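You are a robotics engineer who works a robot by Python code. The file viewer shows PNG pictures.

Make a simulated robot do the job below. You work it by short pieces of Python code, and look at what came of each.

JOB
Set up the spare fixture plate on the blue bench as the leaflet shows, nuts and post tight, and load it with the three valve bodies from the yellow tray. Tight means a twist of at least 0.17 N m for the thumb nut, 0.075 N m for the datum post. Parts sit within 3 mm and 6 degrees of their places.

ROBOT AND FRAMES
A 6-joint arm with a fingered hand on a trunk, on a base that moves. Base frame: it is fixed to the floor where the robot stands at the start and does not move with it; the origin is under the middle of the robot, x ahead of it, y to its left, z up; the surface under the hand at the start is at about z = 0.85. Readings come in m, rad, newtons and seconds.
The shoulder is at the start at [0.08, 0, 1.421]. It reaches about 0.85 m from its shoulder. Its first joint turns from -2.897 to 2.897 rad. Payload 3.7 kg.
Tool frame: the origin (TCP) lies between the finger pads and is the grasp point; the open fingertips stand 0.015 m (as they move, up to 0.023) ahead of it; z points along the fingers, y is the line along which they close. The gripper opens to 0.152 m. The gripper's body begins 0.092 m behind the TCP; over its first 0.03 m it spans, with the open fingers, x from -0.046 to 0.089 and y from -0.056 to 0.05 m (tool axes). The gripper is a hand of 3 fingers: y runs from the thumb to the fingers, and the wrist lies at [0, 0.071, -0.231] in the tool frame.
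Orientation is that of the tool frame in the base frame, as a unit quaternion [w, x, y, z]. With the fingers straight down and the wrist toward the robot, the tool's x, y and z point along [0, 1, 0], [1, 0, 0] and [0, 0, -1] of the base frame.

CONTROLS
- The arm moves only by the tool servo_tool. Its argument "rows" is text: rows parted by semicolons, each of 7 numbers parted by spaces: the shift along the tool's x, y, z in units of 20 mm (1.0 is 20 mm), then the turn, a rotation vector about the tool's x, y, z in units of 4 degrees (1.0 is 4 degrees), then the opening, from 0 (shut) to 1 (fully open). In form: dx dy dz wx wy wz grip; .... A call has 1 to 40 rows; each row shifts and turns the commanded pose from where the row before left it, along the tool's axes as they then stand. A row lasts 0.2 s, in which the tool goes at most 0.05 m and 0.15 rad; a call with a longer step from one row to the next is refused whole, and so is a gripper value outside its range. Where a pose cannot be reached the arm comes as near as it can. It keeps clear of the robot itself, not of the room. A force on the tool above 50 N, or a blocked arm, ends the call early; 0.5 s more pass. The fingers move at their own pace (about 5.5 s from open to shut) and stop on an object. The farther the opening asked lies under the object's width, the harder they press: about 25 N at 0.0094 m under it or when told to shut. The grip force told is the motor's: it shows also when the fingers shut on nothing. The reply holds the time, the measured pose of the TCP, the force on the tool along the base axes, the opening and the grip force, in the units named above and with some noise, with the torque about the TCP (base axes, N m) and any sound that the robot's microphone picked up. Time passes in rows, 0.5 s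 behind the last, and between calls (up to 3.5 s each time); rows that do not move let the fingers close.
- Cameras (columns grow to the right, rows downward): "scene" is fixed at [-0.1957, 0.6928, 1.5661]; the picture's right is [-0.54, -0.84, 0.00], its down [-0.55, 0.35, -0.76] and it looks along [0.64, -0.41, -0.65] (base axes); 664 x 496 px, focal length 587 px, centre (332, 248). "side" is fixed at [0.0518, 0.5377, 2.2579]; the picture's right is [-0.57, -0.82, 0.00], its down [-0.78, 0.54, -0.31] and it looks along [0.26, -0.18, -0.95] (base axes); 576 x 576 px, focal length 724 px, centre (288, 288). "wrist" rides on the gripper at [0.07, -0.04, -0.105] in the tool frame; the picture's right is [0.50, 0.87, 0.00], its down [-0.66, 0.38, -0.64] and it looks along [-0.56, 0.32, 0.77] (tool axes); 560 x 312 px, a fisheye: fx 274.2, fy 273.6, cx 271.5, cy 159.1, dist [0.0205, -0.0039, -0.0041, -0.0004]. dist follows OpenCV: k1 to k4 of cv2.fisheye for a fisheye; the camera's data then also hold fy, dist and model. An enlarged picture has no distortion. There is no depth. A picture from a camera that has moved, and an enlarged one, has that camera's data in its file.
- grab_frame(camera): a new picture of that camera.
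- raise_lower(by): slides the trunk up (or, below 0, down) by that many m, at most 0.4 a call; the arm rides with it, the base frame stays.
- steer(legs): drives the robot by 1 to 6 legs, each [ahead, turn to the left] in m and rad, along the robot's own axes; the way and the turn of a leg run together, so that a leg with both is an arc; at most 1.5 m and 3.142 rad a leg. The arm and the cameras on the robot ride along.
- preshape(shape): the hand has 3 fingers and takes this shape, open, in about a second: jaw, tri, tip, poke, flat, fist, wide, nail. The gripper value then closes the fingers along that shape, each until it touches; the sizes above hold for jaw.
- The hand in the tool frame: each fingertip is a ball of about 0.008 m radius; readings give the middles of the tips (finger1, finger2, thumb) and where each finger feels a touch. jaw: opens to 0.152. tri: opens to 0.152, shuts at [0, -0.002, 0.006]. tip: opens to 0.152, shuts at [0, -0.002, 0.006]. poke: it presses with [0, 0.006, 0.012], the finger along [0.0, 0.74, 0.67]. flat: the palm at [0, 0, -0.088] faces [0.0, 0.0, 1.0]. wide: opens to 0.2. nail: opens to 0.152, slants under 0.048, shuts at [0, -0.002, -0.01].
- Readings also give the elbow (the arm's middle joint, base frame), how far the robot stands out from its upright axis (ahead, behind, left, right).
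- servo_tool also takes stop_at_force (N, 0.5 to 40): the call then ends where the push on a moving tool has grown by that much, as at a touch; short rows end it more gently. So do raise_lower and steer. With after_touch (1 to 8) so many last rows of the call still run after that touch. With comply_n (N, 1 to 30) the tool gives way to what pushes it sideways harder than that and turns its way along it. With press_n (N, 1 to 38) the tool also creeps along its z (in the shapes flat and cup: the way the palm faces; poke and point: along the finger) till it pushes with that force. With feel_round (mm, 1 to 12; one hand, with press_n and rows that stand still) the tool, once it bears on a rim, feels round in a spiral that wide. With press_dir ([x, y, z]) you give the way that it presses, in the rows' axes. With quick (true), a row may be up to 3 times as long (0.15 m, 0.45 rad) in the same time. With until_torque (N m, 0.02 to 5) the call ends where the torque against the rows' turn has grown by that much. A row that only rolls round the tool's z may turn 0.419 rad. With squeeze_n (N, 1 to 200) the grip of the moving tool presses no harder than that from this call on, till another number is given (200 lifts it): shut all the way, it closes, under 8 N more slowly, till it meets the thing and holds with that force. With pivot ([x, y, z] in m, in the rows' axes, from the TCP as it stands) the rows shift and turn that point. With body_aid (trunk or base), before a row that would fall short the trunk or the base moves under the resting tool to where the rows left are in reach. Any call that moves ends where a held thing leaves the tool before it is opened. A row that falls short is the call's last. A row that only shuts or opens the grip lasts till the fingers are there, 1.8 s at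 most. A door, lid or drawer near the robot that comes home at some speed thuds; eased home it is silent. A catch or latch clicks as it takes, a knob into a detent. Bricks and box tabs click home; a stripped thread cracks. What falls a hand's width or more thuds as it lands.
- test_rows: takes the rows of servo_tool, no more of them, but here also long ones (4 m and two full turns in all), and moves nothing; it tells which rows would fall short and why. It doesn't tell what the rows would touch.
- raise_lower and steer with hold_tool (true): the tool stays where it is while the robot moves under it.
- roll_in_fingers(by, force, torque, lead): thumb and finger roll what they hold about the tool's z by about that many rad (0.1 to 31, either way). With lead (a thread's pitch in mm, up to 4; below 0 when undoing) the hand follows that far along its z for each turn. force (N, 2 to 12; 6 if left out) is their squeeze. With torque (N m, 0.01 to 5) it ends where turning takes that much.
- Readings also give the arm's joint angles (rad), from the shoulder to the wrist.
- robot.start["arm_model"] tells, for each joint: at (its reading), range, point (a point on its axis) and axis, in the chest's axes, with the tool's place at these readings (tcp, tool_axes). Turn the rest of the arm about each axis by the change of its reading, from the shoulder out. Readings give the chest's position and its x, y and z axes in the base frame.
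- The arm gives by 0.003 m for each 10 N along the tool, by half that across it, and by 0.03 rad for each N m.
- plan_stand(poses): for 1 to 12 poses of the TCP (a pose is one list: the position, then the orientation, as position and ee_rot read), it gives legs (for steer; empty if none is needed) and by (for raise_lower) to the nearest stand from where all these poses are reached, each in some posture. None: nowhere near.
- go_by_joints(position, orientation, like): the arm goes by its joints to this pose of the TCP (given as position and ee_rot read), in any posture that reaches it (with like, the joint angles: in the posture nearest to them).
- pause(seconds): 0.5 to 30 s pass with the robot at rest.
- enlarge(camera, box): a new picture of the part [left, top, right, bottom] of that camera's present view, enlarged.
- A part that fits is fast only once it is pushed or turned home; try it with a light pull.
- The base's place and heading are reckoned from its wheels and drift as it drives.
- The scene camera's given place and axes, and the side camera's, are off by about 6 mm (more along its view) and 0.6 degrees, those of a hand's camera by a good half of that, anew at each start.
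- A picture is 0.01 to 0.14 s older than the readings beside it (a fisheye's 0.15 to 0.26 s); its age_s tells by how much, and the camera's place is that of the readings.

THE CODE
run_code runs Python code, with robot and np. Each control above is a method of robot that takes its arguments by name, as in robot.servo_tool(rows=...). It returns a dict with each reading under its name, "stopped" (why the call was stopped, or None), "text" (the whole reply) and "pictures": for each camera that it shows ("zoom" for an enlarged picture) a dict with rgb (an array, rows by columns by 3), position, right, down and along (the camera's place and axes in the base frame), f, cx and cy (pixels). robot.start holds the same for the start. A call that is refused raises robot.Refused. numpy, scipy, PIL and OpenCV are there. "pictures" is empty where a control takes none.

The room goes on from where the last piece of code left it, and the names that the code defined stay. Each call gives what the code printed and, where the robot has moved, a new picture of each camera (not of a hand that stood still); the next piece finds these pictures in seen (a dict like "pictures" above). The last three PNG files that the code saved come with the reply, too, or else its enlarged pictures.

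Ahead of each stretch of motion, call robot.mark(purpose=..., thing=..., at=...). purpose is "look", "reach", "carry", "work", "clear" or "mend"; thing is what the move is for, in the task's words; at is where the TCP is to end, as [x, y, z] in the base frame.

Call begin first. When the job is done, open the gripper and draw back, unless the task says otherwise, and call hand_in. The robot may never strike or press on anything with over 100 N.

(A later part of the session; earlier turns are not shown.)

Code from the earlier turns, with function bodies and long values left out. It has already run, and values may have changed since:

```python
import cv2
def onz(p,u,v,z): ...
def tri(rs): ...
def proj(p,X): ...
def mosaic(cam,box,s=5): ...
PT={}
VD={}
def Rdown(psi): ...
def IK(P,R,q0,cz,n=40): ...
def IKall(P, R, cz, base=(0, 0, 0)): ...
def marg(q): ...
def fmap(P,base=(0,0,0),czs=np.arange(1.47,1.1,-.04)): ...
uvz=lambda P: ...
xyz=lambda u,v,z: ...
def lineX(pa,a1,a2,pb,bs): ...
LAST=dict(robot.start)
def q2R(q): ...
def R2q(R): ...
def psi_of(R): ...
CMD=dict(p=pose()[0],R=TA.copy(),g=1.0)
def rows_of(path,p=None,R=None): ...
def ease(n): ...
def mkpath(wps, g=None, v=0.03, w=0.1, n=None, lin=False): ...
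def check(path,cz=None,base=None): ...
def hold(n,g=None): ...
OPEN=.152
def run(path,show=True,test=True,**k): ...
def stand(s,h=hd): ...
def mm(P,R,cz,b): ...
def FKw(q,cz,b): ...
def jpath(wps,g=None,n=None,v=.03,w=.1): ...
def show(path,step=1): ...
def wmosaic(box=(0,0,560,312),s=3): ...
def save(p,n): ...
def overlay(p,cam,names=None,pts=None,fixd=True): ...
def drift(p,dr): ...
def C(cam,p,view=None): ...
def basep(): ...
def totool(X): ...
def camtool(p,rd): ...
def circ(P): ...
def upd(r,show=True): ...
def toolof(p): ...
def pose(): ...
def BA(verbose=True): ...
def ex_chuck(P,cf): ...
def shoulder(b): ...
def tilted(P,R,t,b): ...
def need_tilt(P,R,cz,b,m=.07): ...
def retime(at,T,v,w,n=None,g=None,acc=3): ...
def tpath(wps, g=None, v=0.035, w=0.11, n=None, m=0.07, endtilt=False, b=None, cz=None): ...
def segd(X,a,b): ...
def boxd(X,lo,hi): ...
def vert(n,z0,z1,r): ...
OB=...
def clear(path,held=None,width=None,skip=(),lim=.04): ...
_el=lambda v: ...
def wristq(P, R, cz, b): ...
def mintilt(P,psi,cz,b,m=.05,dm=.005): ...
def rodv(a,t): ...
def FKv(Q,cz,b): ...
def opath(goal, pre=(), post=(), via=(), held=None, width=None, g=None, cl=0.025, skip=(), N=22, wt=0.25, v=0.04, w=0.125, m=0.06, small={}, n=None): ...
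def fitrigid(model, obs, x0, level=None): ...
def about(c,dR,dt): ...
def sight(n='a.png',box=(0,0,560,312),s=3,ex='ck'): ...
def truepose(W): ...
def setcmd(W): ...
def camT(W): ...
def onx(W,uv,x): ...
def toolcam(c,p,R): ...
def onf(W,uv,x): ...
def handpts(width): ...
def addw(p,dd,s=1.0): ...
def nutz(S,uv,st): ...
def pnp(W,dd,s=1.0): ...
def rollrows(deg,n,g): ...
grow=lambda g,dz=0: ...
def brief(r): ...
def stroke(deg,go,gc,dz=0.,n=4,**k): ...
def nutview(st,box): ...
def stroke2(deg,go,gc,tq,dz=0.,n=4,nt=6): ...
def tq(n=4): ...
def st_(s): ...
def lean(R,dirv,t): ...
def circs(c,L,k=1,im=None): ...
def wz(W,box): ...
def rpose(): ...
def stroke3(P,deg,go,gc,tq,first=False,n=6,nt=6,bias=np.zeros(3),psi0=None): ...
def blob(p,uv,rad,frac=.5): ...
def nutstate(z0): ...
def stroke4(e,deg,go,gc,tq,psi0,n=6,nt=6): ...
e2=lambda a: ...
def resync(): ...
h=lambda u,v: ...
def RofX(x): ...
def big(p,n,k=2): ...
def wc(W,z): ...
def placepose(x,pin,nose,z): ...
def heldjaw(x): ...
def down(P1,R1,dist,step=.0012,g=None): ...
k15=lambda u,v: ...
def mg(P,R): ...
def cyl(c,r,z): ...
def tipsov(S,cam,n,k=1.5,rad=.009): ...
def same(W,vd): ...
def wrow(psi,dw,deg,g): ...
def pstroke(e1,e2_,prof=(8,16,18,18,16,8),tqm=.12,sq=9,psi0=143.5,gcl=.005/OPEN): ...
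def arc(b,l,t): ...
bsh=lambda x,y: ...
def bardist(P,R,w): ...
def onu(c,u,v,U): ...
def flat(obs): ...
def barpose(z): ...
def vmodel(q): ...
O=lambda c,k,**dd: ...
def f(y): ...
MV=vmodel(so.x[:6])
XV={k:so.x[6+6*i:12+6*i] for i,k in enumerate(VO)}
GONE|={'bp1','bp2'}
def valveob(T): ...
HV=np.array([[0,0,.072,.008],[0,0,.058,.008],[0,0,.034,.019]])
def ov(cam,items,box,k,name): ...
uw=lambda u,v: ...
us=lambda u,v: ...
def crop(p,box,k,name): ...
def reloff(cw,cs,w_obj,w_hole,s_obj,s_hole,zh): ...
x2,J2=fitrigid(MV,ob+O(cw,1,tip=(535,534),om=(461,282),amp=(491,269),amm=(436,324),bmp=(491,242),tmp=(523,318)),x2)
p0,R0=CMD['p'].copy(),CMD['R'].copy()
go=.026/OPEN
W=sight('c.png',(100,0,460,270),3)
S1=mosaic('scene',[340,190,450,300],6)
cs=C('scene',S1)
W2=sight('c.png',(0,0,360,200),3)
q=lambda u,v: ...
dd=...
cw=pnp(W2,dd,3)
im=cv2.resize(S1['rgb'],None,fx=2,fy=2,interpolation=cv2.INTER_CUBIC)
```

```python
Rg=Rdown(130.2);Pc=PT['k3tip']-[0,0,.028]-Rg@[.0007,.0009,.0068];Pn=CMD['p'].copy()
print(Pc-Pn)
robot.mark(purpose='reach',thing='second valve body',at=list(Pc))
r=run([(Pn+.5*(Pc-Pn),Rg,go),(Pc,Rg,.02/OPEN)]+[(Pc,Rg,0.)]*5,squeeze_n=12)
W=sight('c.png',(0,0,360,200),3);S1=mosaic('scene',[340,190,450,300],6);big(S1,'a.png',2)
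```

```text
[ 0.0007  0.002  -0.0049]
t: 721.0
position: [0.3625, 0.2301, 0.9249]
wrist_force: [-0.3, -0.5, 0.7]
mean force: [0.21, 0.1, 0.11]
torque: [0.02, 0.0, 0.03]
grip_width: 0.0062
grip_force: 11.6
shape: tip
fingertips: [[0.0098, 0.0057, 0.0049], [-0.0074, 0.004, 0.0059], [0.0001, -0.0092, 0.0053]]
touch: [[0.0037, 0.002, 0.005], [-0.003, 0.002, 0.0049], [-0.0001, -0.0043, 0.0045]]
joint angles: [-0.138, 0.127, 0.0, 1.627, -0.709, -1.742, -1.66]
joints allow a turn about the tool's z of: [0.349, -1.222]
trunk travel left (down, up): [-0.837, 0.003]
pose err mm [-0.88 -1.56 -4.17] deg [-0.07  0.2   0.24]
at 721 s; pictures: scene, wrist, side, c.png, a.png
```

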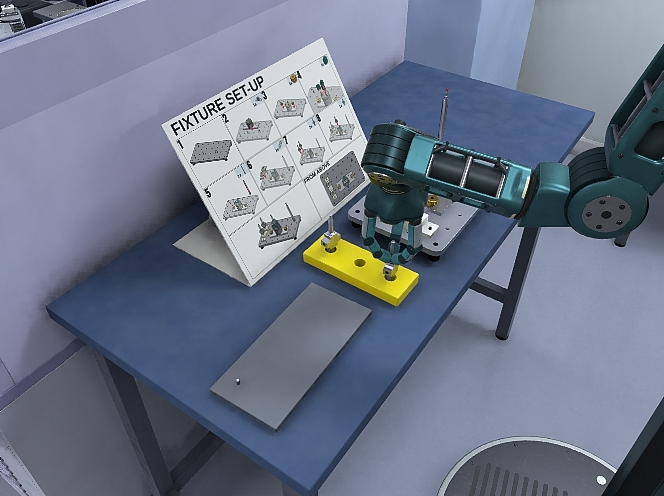

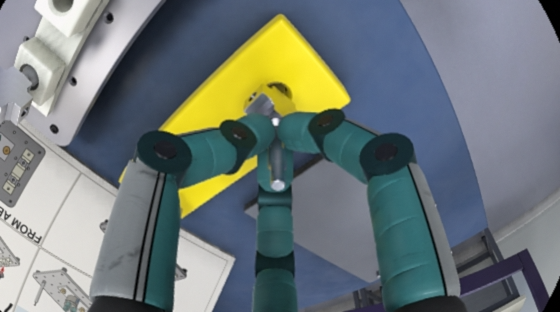

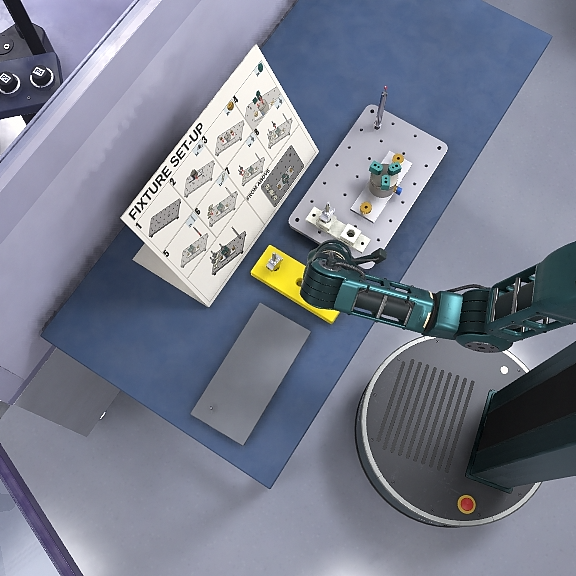

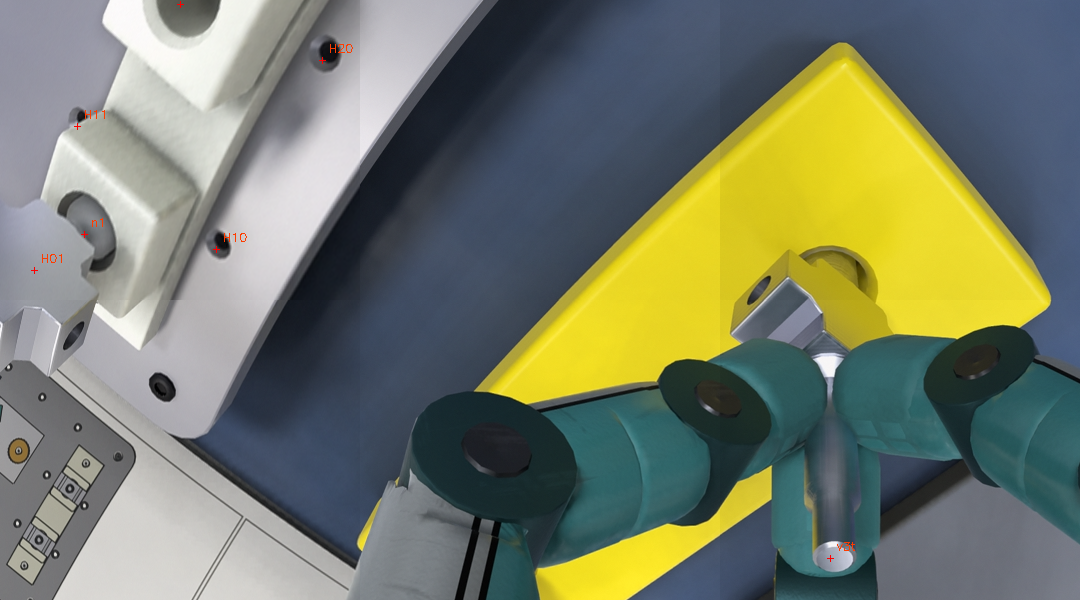

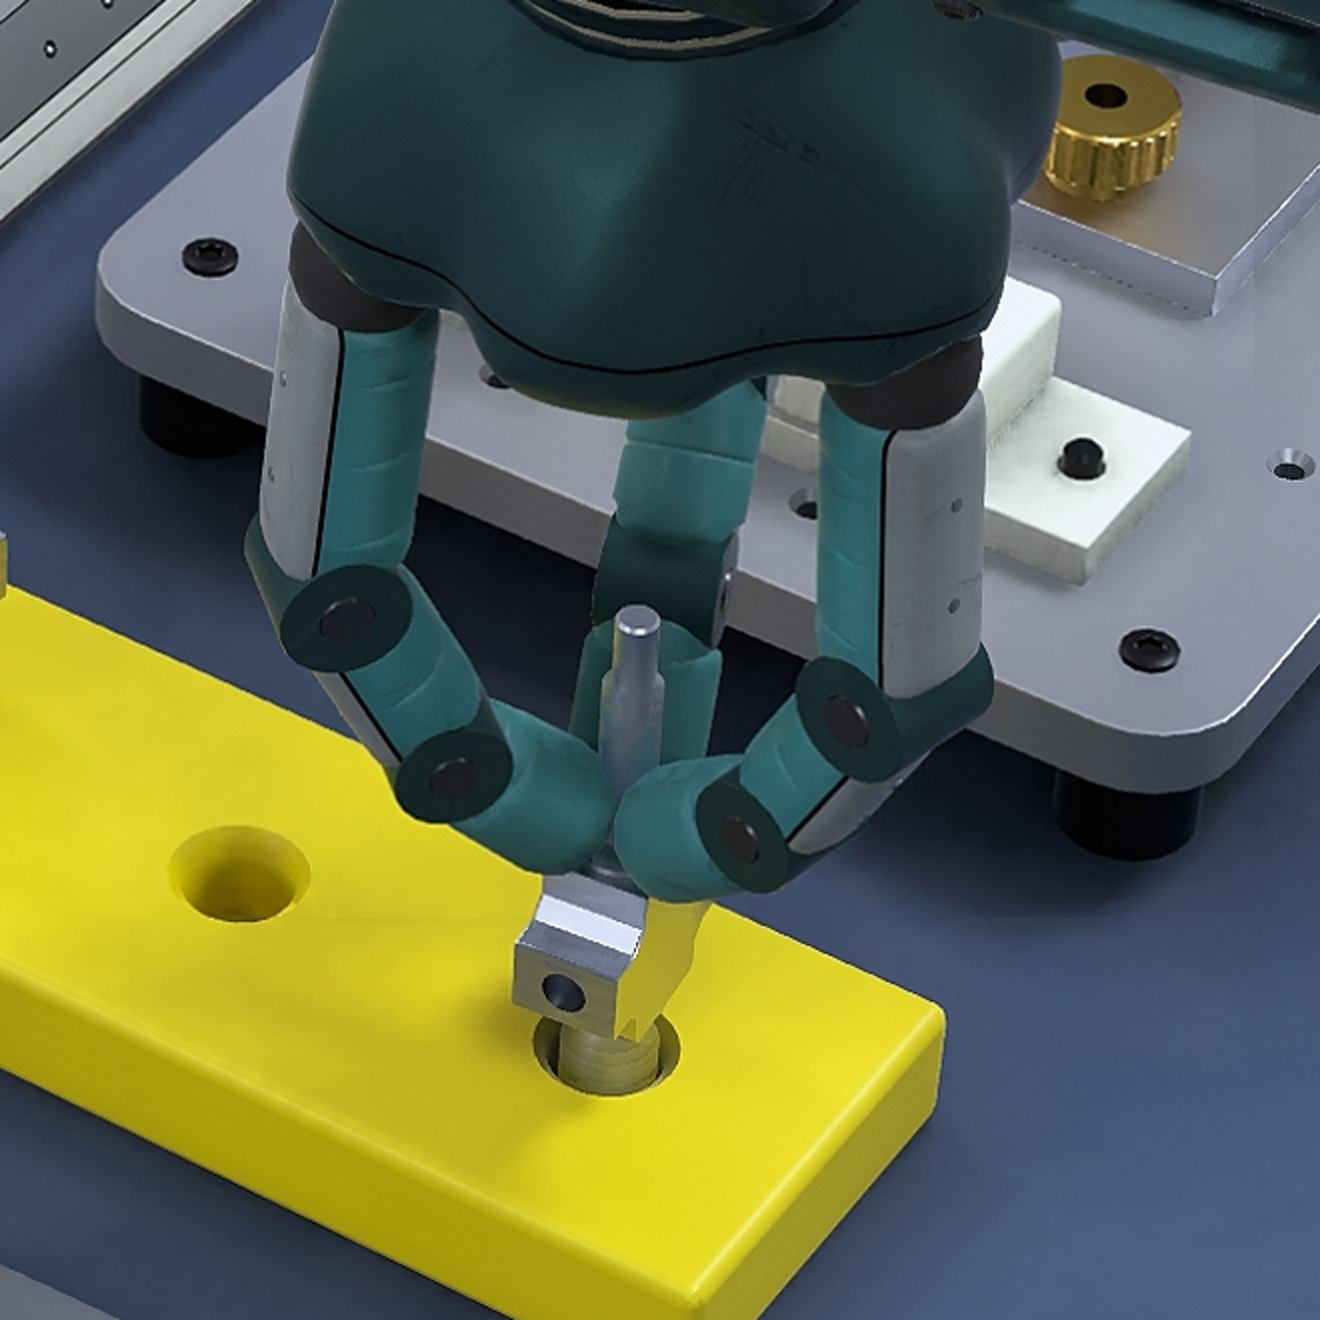

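```python
cs=C('scene',S1)
v=addw(W,dict(H20=(325,53),H10=(218,244)),3);VD[v]=VD[W2['view']].copy();cw=C('wrist',W,v);setcmd(W)
print([proj(cw,PT[n]) for n in('H20','H10')],CMD['p'])
x3,J3=fitrigid(MV,O(cw,1,tip=(833,558),om=(759,290),amp=(789,276),amm=(731,333),bmp=(790,250),tmp=(822,326))+O(cs,2,tip=(637,618),op=(564,992),apm=(516,944),app=(618,984),bpm=(512,1003),bpp=(613,1040)),XV['v3'])
print(J3['tip'],CMD['R'].T@(J3['tip']-CMD['p']))
OB.pop('v3',None);GONE.add('v3t')
Ph,Rh=placepose(x3,PT['n2'],112.35,.9063+.094+.007);print(Ph,psi_of(Rh),Rh[:,2])
pa,Ra=CMD['p'].copy(),CMD['R'].copy()
pth=opath((Ph+[0,0,.012],Rh),pre=[(pa+[0,0,.012],Ra),(pa+[0,0,.028],Ra)],post=[(Ph,Rh)],held=HV,v=.025,small={'bar':.015,'tray':.012,'w1':.015})
show(pth);clear(pth,HV,.006)
```

```text
[array([335.0745,  50.6468]), array([227.4808, 239.4078])] [0.3681 0.2242 0.9268]
fit res [ 1.6 -4.4  1.9 -0.1 -1.8  0.7  1.5  0.4 -1.  -2.4  1.3  2.9 -4.7 -1.1
  0.2 -0.8 -0.9 -0.7 -0.3 -3.4  0.2  0.2  0.8 -1. ] tilt [-1.81  0.63] yaw 119.2
[0.3674 0.2263 0.9511] [-0.0008  0.0021 -0.0242]
[0.4415 0.1109 0.983 ] 123.370471974083 [ 0.0142  0.0316 -0.9994]
[0.426 0.068 0.931] psi 130 tilt 0 0.25
[0.426 0.068 0.944] psi 130 tilt 0 0.22
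[0.427 0.062 0.961] psi 130 tilt 0 0.18
[0.431 0.042 0.973] psi 129 tilt 0 0.17
[0.435 0.021 0.982] psi 128 tilt 0 0.17
[ 0.439 -0.     0.991] psi 127 tilt 0 0.18
[ 0.443 -0.022  0.998] psi 126 tilt 0 0.18
[ 0.447 -0.044  1.004] psi 124 tilt 0 0.2
[ 0.45  -0.062  0.999] psi 124 tilt 1 0.25
[ 0.451 -0.065  0.988] psi 123 tilt 2 0.28
[ 0.451 -0.065  0.983] psi 123 tilt 2 0.3
clearance {'table': (-0.005, 0, 41), 'tray': (-0.008, 0, 41), 'bar': (-0.003, 10, 41), 'w1': (0.027, 10, 15)}
at 721 s; pictures: none, as the robot has not moved
```

```python
c2=C('wrist',W2,W2['view'])
PT['kt1']=onz(c2,838,45,.851);PT['kt2']=onz(c2,1038,288,.869);PT['ksc']=onz(c2,181,375,.884)
cw=pnp(W,dict(H20=(325,53),H10=(218,244),kt1=(841,43),kt2=(1051,298),ksc=(162,387)),3)
x3,J3=fitrigid(MV,O(cw,1,tip=(833,558),om=(759,290),amp=(789,276),amm=(731,333),bmp=(790,250),tmp=(822,326))+O(cs,2,tip=(637,618),op=(564,992),apm=(516,944),app=(618,984),bpm=(512,1003),bpp=(613,1040)),XV['v3'])
print(J3['tip'],CMD['R'].T@(J3['tip']-CMD['p']))
x3l=x3.copy();x3l[3:5]*=.5
Ph,Rh=placepose(x3l,PT['n2'],112.35,.9063+.094+.007);print(Ph,psi_of(Rh),Rh[:,2])
pa,Ra=CMD['p'].copy(),CMD['R'].copy()
pth=opath((Ph+[0,0,.012],Rh),pre=[(pa+[0,0,.012],Ra),(pa+[0,0,.028],Ra)],post=[(Ph,Rh)],held=HV,v=.025,small={'bar':.015,'tray':.012,'w1':.015})
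show(pth);clear(pth,HV,.006)
print([(uvz(P-[0,0,.071]).round(3)) for P,R,g in pth])
```

```text
pnp max res 1.2 vd [-0.0005  0.001   0.0006 -0.0026 -0.0017  0.0014] tool [0.3669 0.2246 0.9248] psi 130.32 z [-0.0022  0.0011 -1.    ]
fit res [-0.3 -1.3  0.9 -0.3 -1.   0.7 -1.2 -0.4 -0.5 -1.9  1.4  4.2  0.7  0.9
  0.4  0.3  0.1 -0.5 -0.3 -1.4  0.5  0.5  0.2  1.1] tilt [-1.06  0.22] yaw 116.99
[0.3661 0.2254 0.9509] [ 0.0001  0.0012 -0.0261]
[0.4415 0.1118 0.9812] 125.67372325706327 [ 0.0006  0.0103 -0.9999]
[0.425 0.069 0.929] psi 130 tilt 0 0.26
[0.425 0.069 0.942] psi 130 tilt 0 0.22
[0.426 0.062 0.959] psi 130 tilt 0 0.18
[0.43  0.043 0.971] psi 129 tilt 0 0.18
[0.434 0.022 0.98 ] psi 129 tilt 0 0.18
[0.439 0.001 0.989] psi 128 tilt 0 0.19
[ 0.443 -0.021  0.997] psi 127 tilt 0 0.2
[ 0.447 -0.043  1.002] psi 126 tilt 0 0.22
[ 0.45  -0.061  0.997] psi 126 tilt 0 0.26
[ 0.451 -0.064  0.986] psi 126 tilt 1 0.3
[ 0.451 -0.064  0.981] psi 126 tilt 1 0.31
clearance {'table': (-0.007, 0, 41), 'tray': (-0.008, 0, 41), 'bar': (-0.005, 10, 41), 'w1': (0.027, 10, 15)}
[array([0.425, 0.069, 0.858]), array([0.425, 0.069, 0.871]), array([0.426, 0.062, 0.888]), array([0.43 , 0.043, 0.9  ]), array([0.434, 0.022, 0.909]), array([0.439, 0.001, 0.918]), array([ 0.443, -0.021,  0.926]), array([ 0.447, -0.043,  0.931]), array([ 0.45 , -0.061,  0.926]), array([ 0.451, -0.064,  0.915]), array([ 0.451, -0.064,  0.91 ])]
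at 721 s; pictures: none, as the robot has not moved
```

```python
robot.mark(purpose='carry',thing='second valve body',at=list(Ph))
r=run(pth+[pth[-1]]*2)
W=sight('c.png',(100,0,460,270),3);S1=mosaic('scene',[360,140,470,250],6);big(S1,'a.png',2)
crop(W,[430,130,630,330],5,'b.png')
```

```text
t: 723.7
position: [0.4364, 0.1176, 0.9835]
wrist_force: [-0.1, 0.3, 0.0]
mean force: [-0.33, -0.48, -0.77]
torque: [-0.02, 0.02, 0.03]
grip_width: 0.0062
grip_force: 12.0
shape: tip
fingertips: [[0.0098, 0.0057, 0.0049], [-0.0074, 0.004, 0.0059], [0.0001, -0.0092, 0.0053]]
touch: [[0.0042, 0.0028, 0.0048], [-0.0033, 0.0022, 0.0053], [0.0011, -0.0038, 0.0049]]
joint angles: [0.253, 0.173, 0.0, 1.785, -0.674, -1.698, -2.018]
joints allow a turn about the tool's z of: [0.524, -0.873]
trunk travel left (down, up): [-0.837, 0.003]
pose err mm [-1.07 -0.42  0.96] deg [-0.45 -0.33  0.24]
at 724 s; pictures: scene, wrist, side, c.png, a.png, b.png
```

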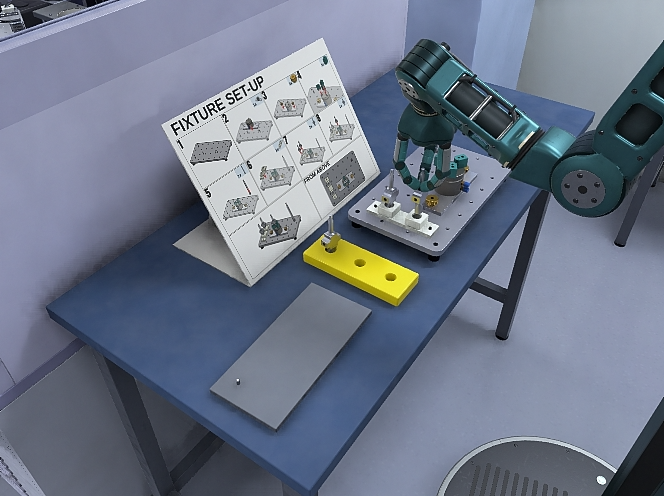

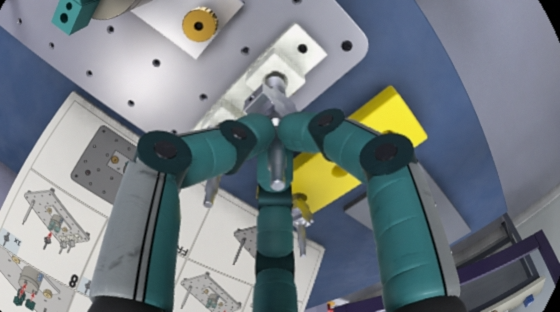

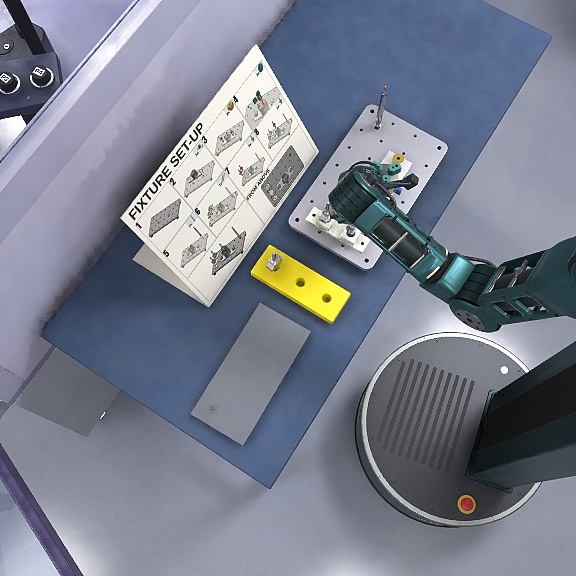

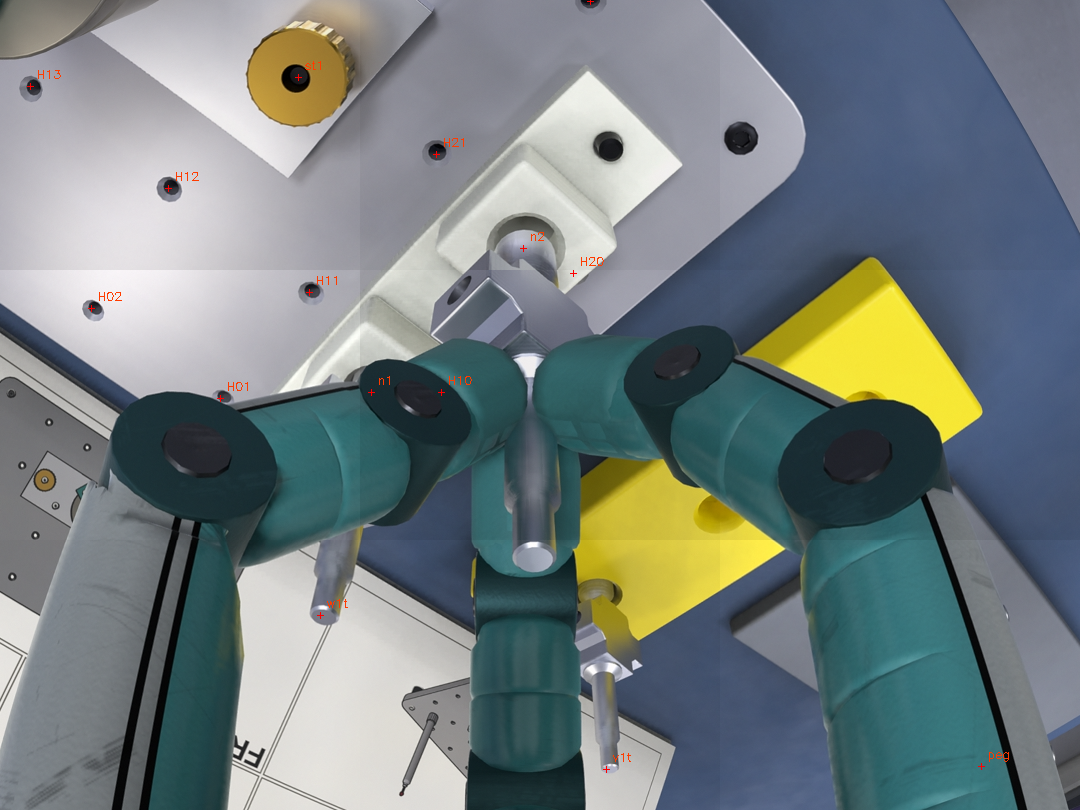

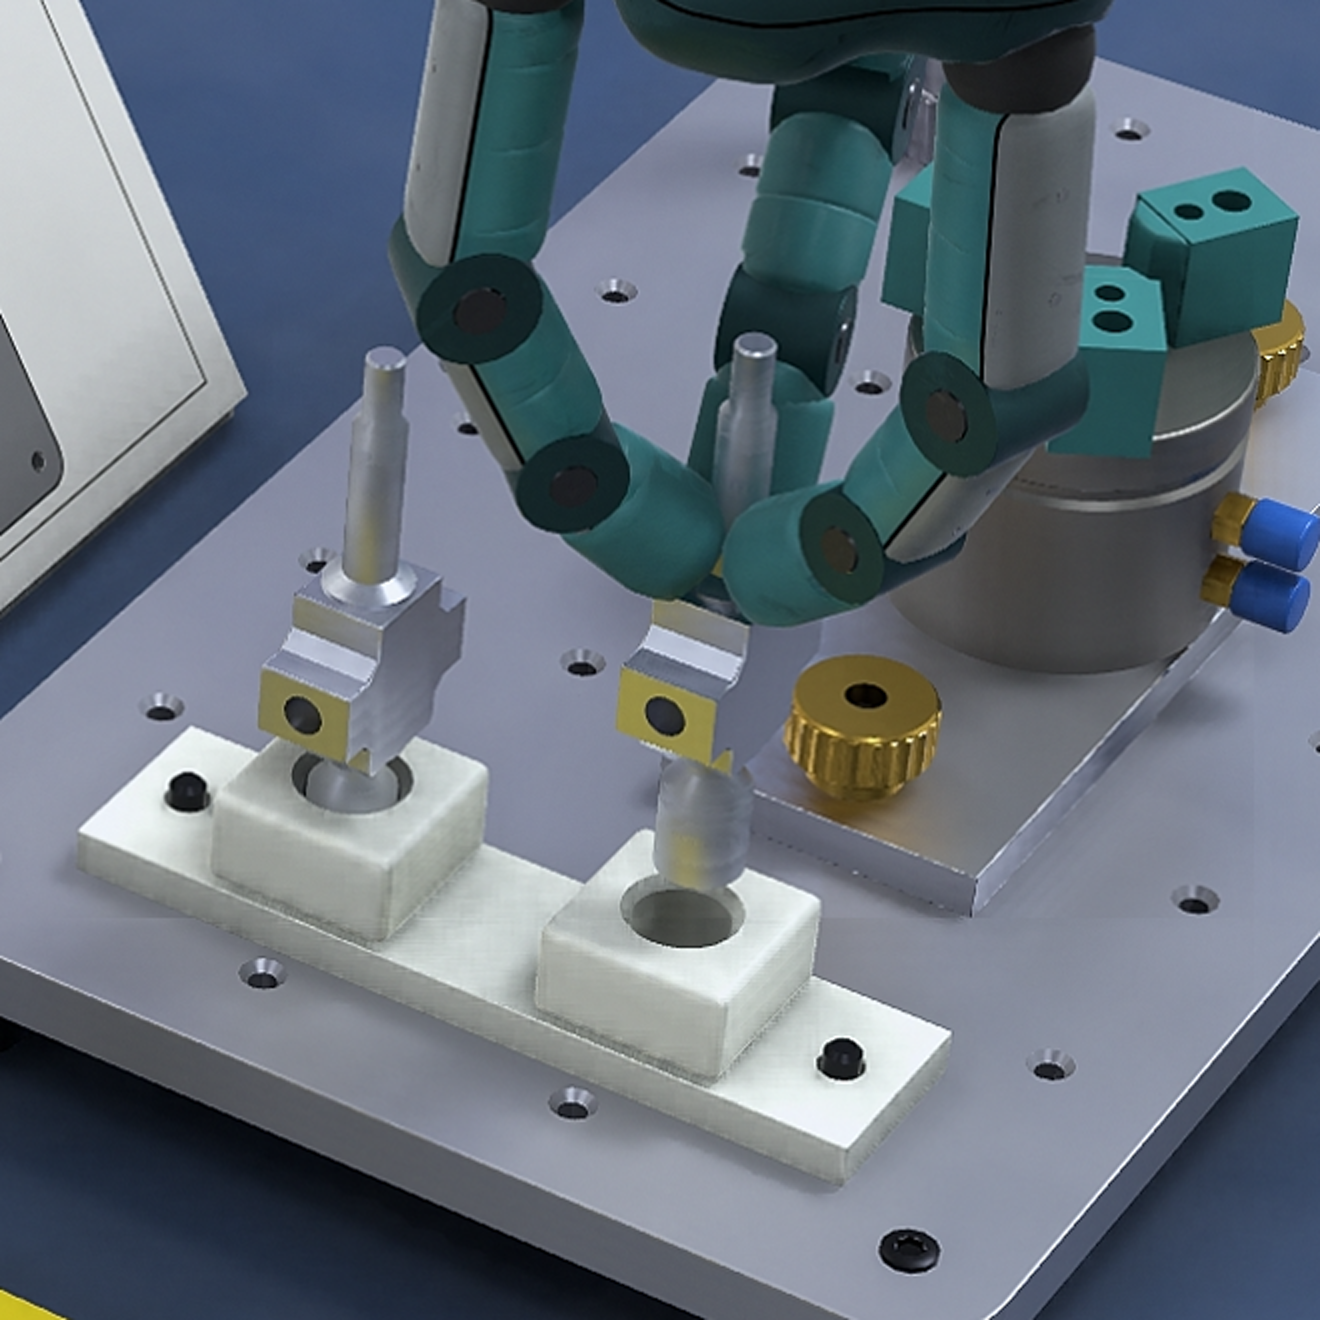

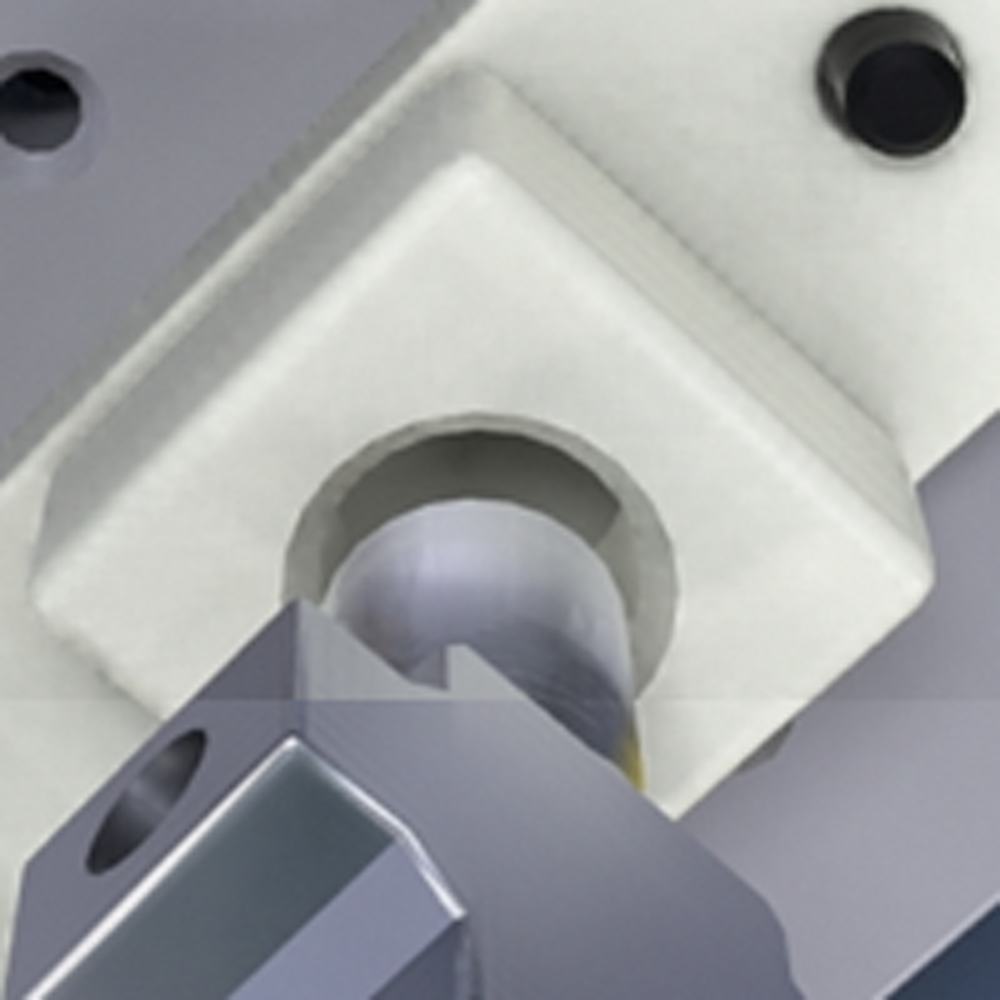

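```python
cs=C('scene',S1)
cw=pnp(W,dict(H13=(31,88),H12=(169,189),H02=(93,310),H11=(311,293),H21=(436,153),n2=(526,247.5),v1t=(610,767)),3)
x3,J3=fitrigid(MV,O(cw,1,tip=(534,558),om=(459,290),amp=(488.5,278),amm=(431,334),bmp=(490,250),tmp=(522,327))+O(cs,2,tip=(755,345),op=(665,716),apm=(621,667),app=(717,702),bpm=(616,730),bpp=(711,767))+[(cw,'bot',uw(478,637)),(cs,'bot',np.array([699,865])/2)],np.r_[Ph+[0,0,.026],0,0,1.96])
print(J3['tip'],J3['bot'],J3['bot']-PT['n2'])
d=reloff(cw,cs,uw(478,637),uw(481,588),(699/2,865/2),(683/2,911/2),.9063)
crop(S1,[270,370,420,520],7,'b.png')
```

```text
pnp max res 1.2 vd [-0.0003  0.     -0.0001 -0.0011 -0.0015  0.0034] tool [0.4409 0.1112 0.9824] psi 125.71 z [ 0.0057  0.0038 -1.    ]
fit res [-0.1 -1.3  1.1  0.9 -0.9 -0.7 -0.6  0.2 -0.7 -1.1  1.6  3.4  0.3 -0.4
  0.5  0.   0.6 -0.4 -0.1 -0.2 -0.1  0.1 -0.7 -0.6 -0.3 -1.7 -0.7  1.1] tilt [-0.61 -0.21] yaw 113.22
[0.4397 0.1118 1.0087] [0.44   0.1108 0.9147] [-0.0007 -0.0016  0.0084]
offset mm [-0.53 -1.47  8.6 ] [0.0002, 0.0002]
at 724 s; pictures: b.png
```

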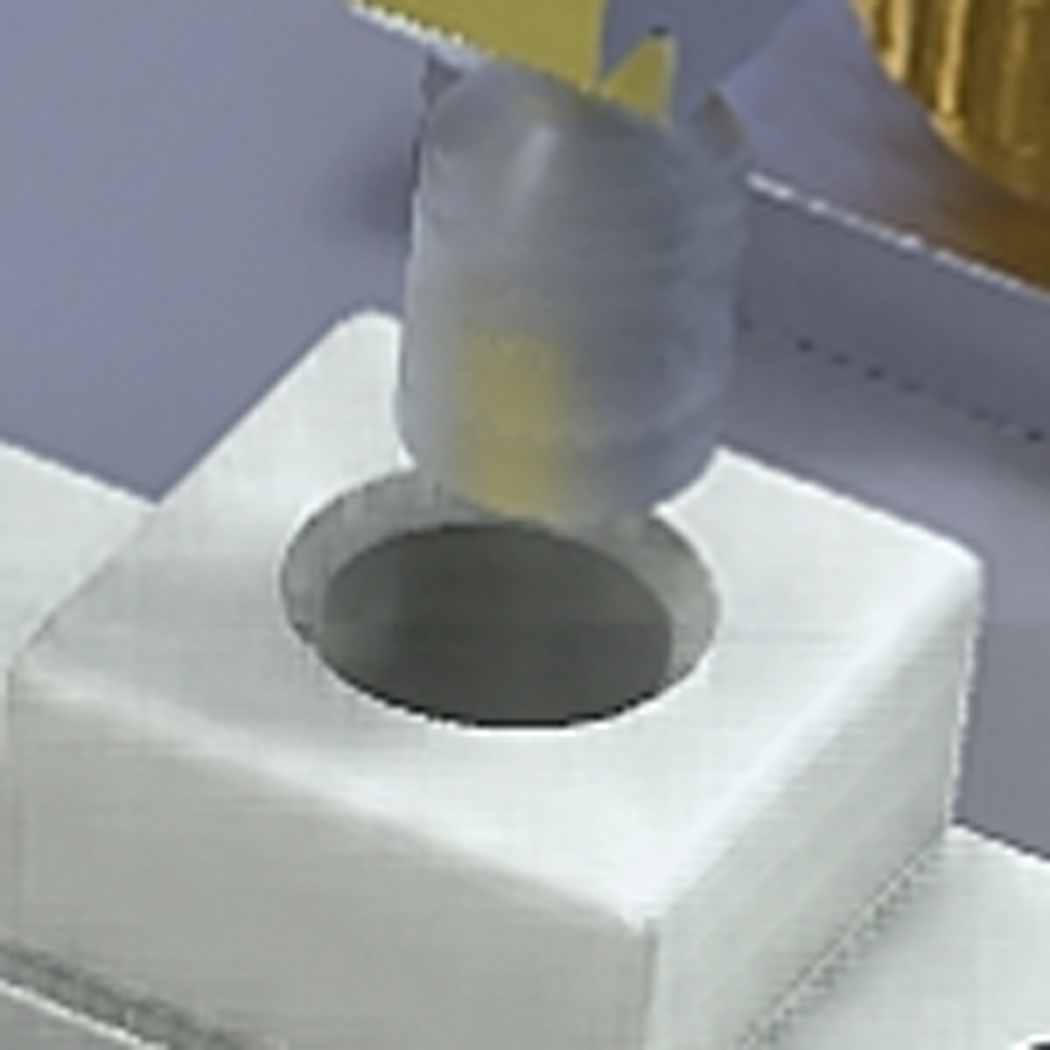

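```python
P1,R1=placepose(x3,PT['n2'],112.35,.9063+.094+.0015);print(P1-CMD['p'])
robot.mark(purpose='carry',thing='second valve body',at=list(P1))
pth=mkpath([(P1,R1)],n=3);r=run(pth+[pth[-1]]*2)
W=sight('c.png',(100,0,460,270),3);S1=mosaic('scene',[360,140,470,250],6)
crop(W,[430,130,630,330],5,'a.png');crop(S1,[270,370,420,520],7,'b.png')
```

```text
[ 0.0009  0.0008 -0.0069]
t: 724.9
position: [0.4376, 0.1193, 0.9749]
wrist_force: [0.3, -0.7, -0.7]
mean force: [-0.01, -0.06, -0.51]
torque: [-0.02, 0.04, 0.0]
grip_width: 0.0062
grip_force: 12.1
shape: tip
fingertips: [[0.0098, 0.0057, 0.0049], [-0.0074, 0.004, 0.0059], [0.0001, -0.0092, 0.0053]]
touch: [[0.0042, 0.0032, 0.0051], [-0.0036, 0.0026, 0.0051], [-0.0004, -0.0037, 0.0052]]
joint angles: [0.255, 0.176, 0.0, 1.754, -0.665, -1.688, -1.983]
joints allow a turn about the tool's z of: [0.524, -0.873]
trunk travel left (down, up): [-0.837, 0.003]
pose err mm [-0.01  1.89  0.03] deg [ 0.02 -0.1  -0.02]
at 725 s; pictures: scene, wrist, side, c.png, a.png, b.png
```

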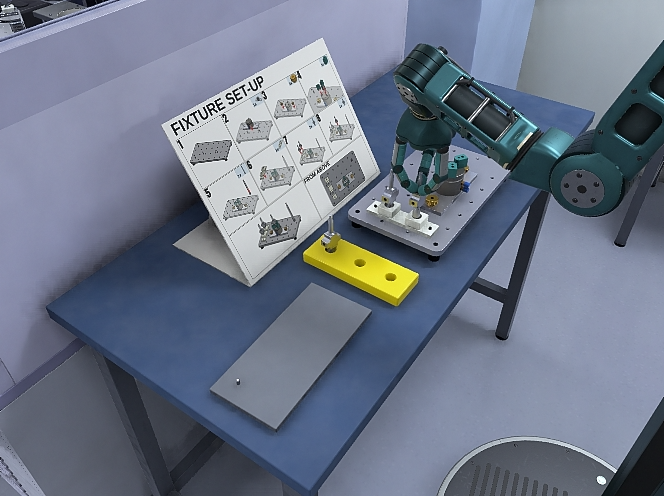

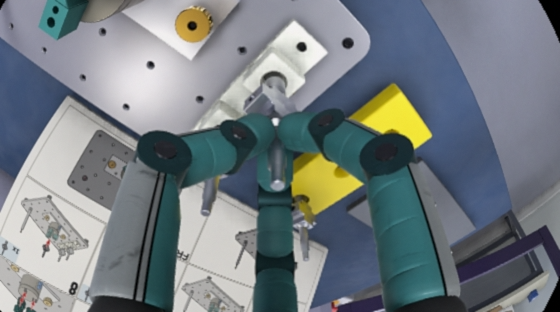

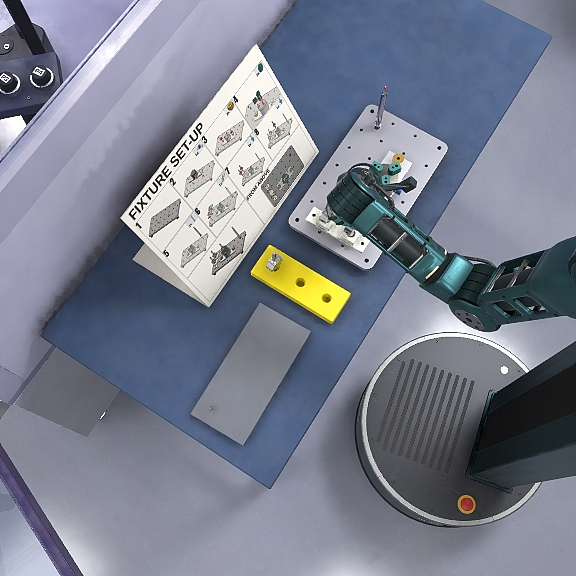

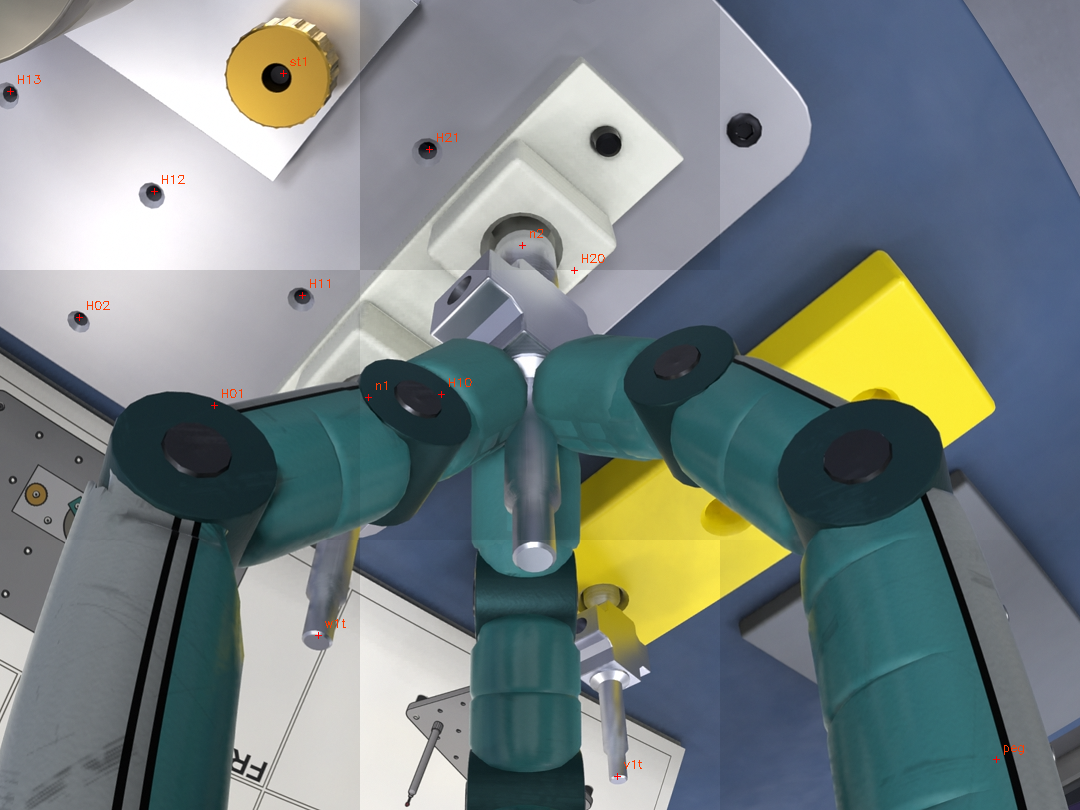

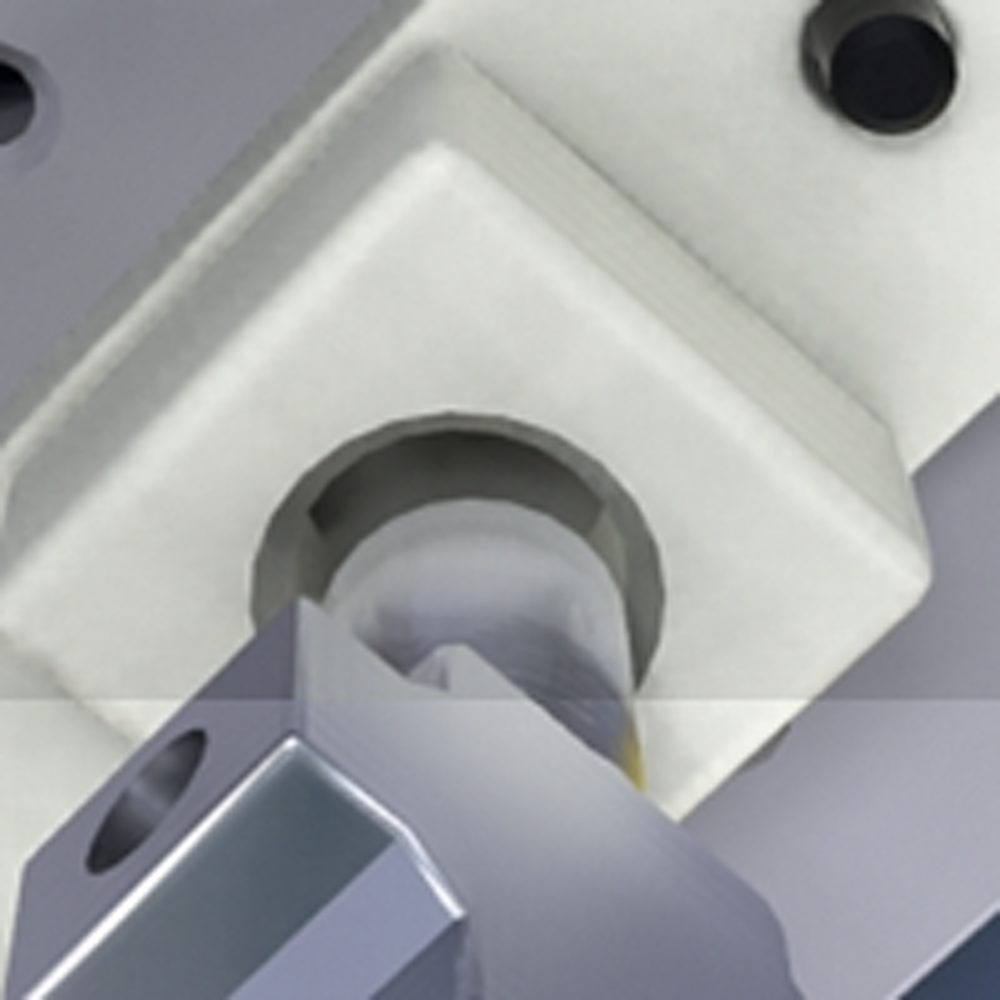

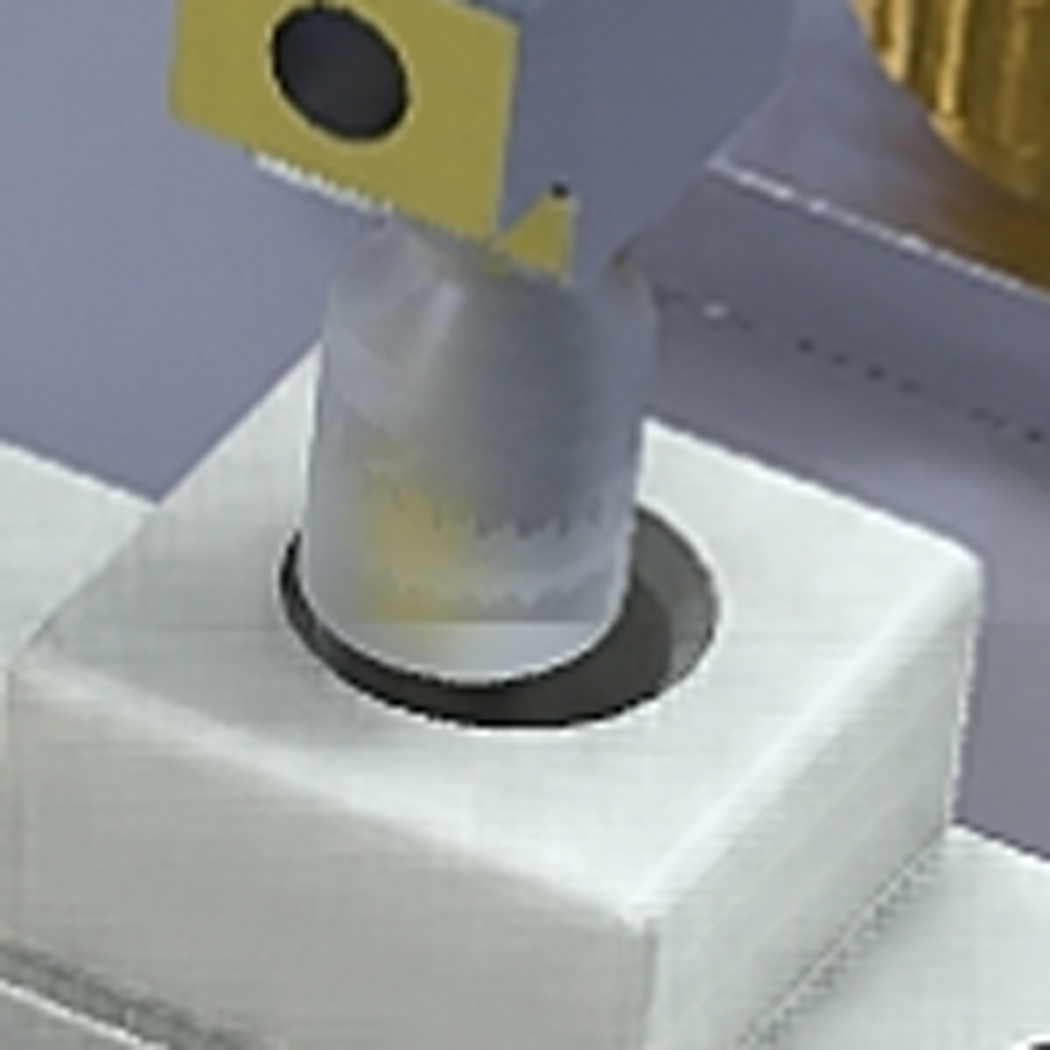

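```python
cs=C('scene',S1);us=lambda u,v:np.array([270+u/7,370+v/7])
Pprev=CMD['p'].copy();Rprev=CMD['R'].copy()
cw=pnp(W,dict(H13=(8,95),H12=(151,195),H02=(78,321),H11=(300,299),H21=(427,151),n2=(521.5,249),v1t=(618,778)),3)
print(CMD['p']-Pprev,Rprev[:,2])
d=reloff(cw,cs,uw(478,637),uw(458,594),us(464,590),us(500,598),.9063)
```

```text
pnp max res 1.2 vd [ 0.0002 -0.0005  0.0003  0.0008  0.0004  0.0028] tool [0.4415 0.1138 0.9748] psi 124.71 z [ 0.0017  0.015  -0.9999]
[-0.0003  0.0017 -0.0006] [ 0.0022  0.0144 -0.9999]
offset mm [-0.    1.96  1.17] [0.0001, 0.0001]
at 725 s; pictures: none, as the robot has not moved
```

```python
P1=CMD['p']+[0,-.0019,0];R1=CMD['R'].copy()
robot.mark(purpose='carry',thing='second valve body',at=list(P1))
pth=mkpath([(P1,R1)],n=2);r=run(pth+[pth[-1]]*1,False)
W=sight('c.png',(100,0,460,270),3);S1=mosaic('scene',[360,140,470,250],6)
crop(W,[430,130,630,330],5,'a.png');crop(S1,[270,370,420,520],7,'b.png')
```

```text
pose err mm [-0.81  0.02  0.18] deg [-0.03 -0.15  0.08]
at 726 s; pictures: scene, wrist, side, c.png, a.png, b.png
```

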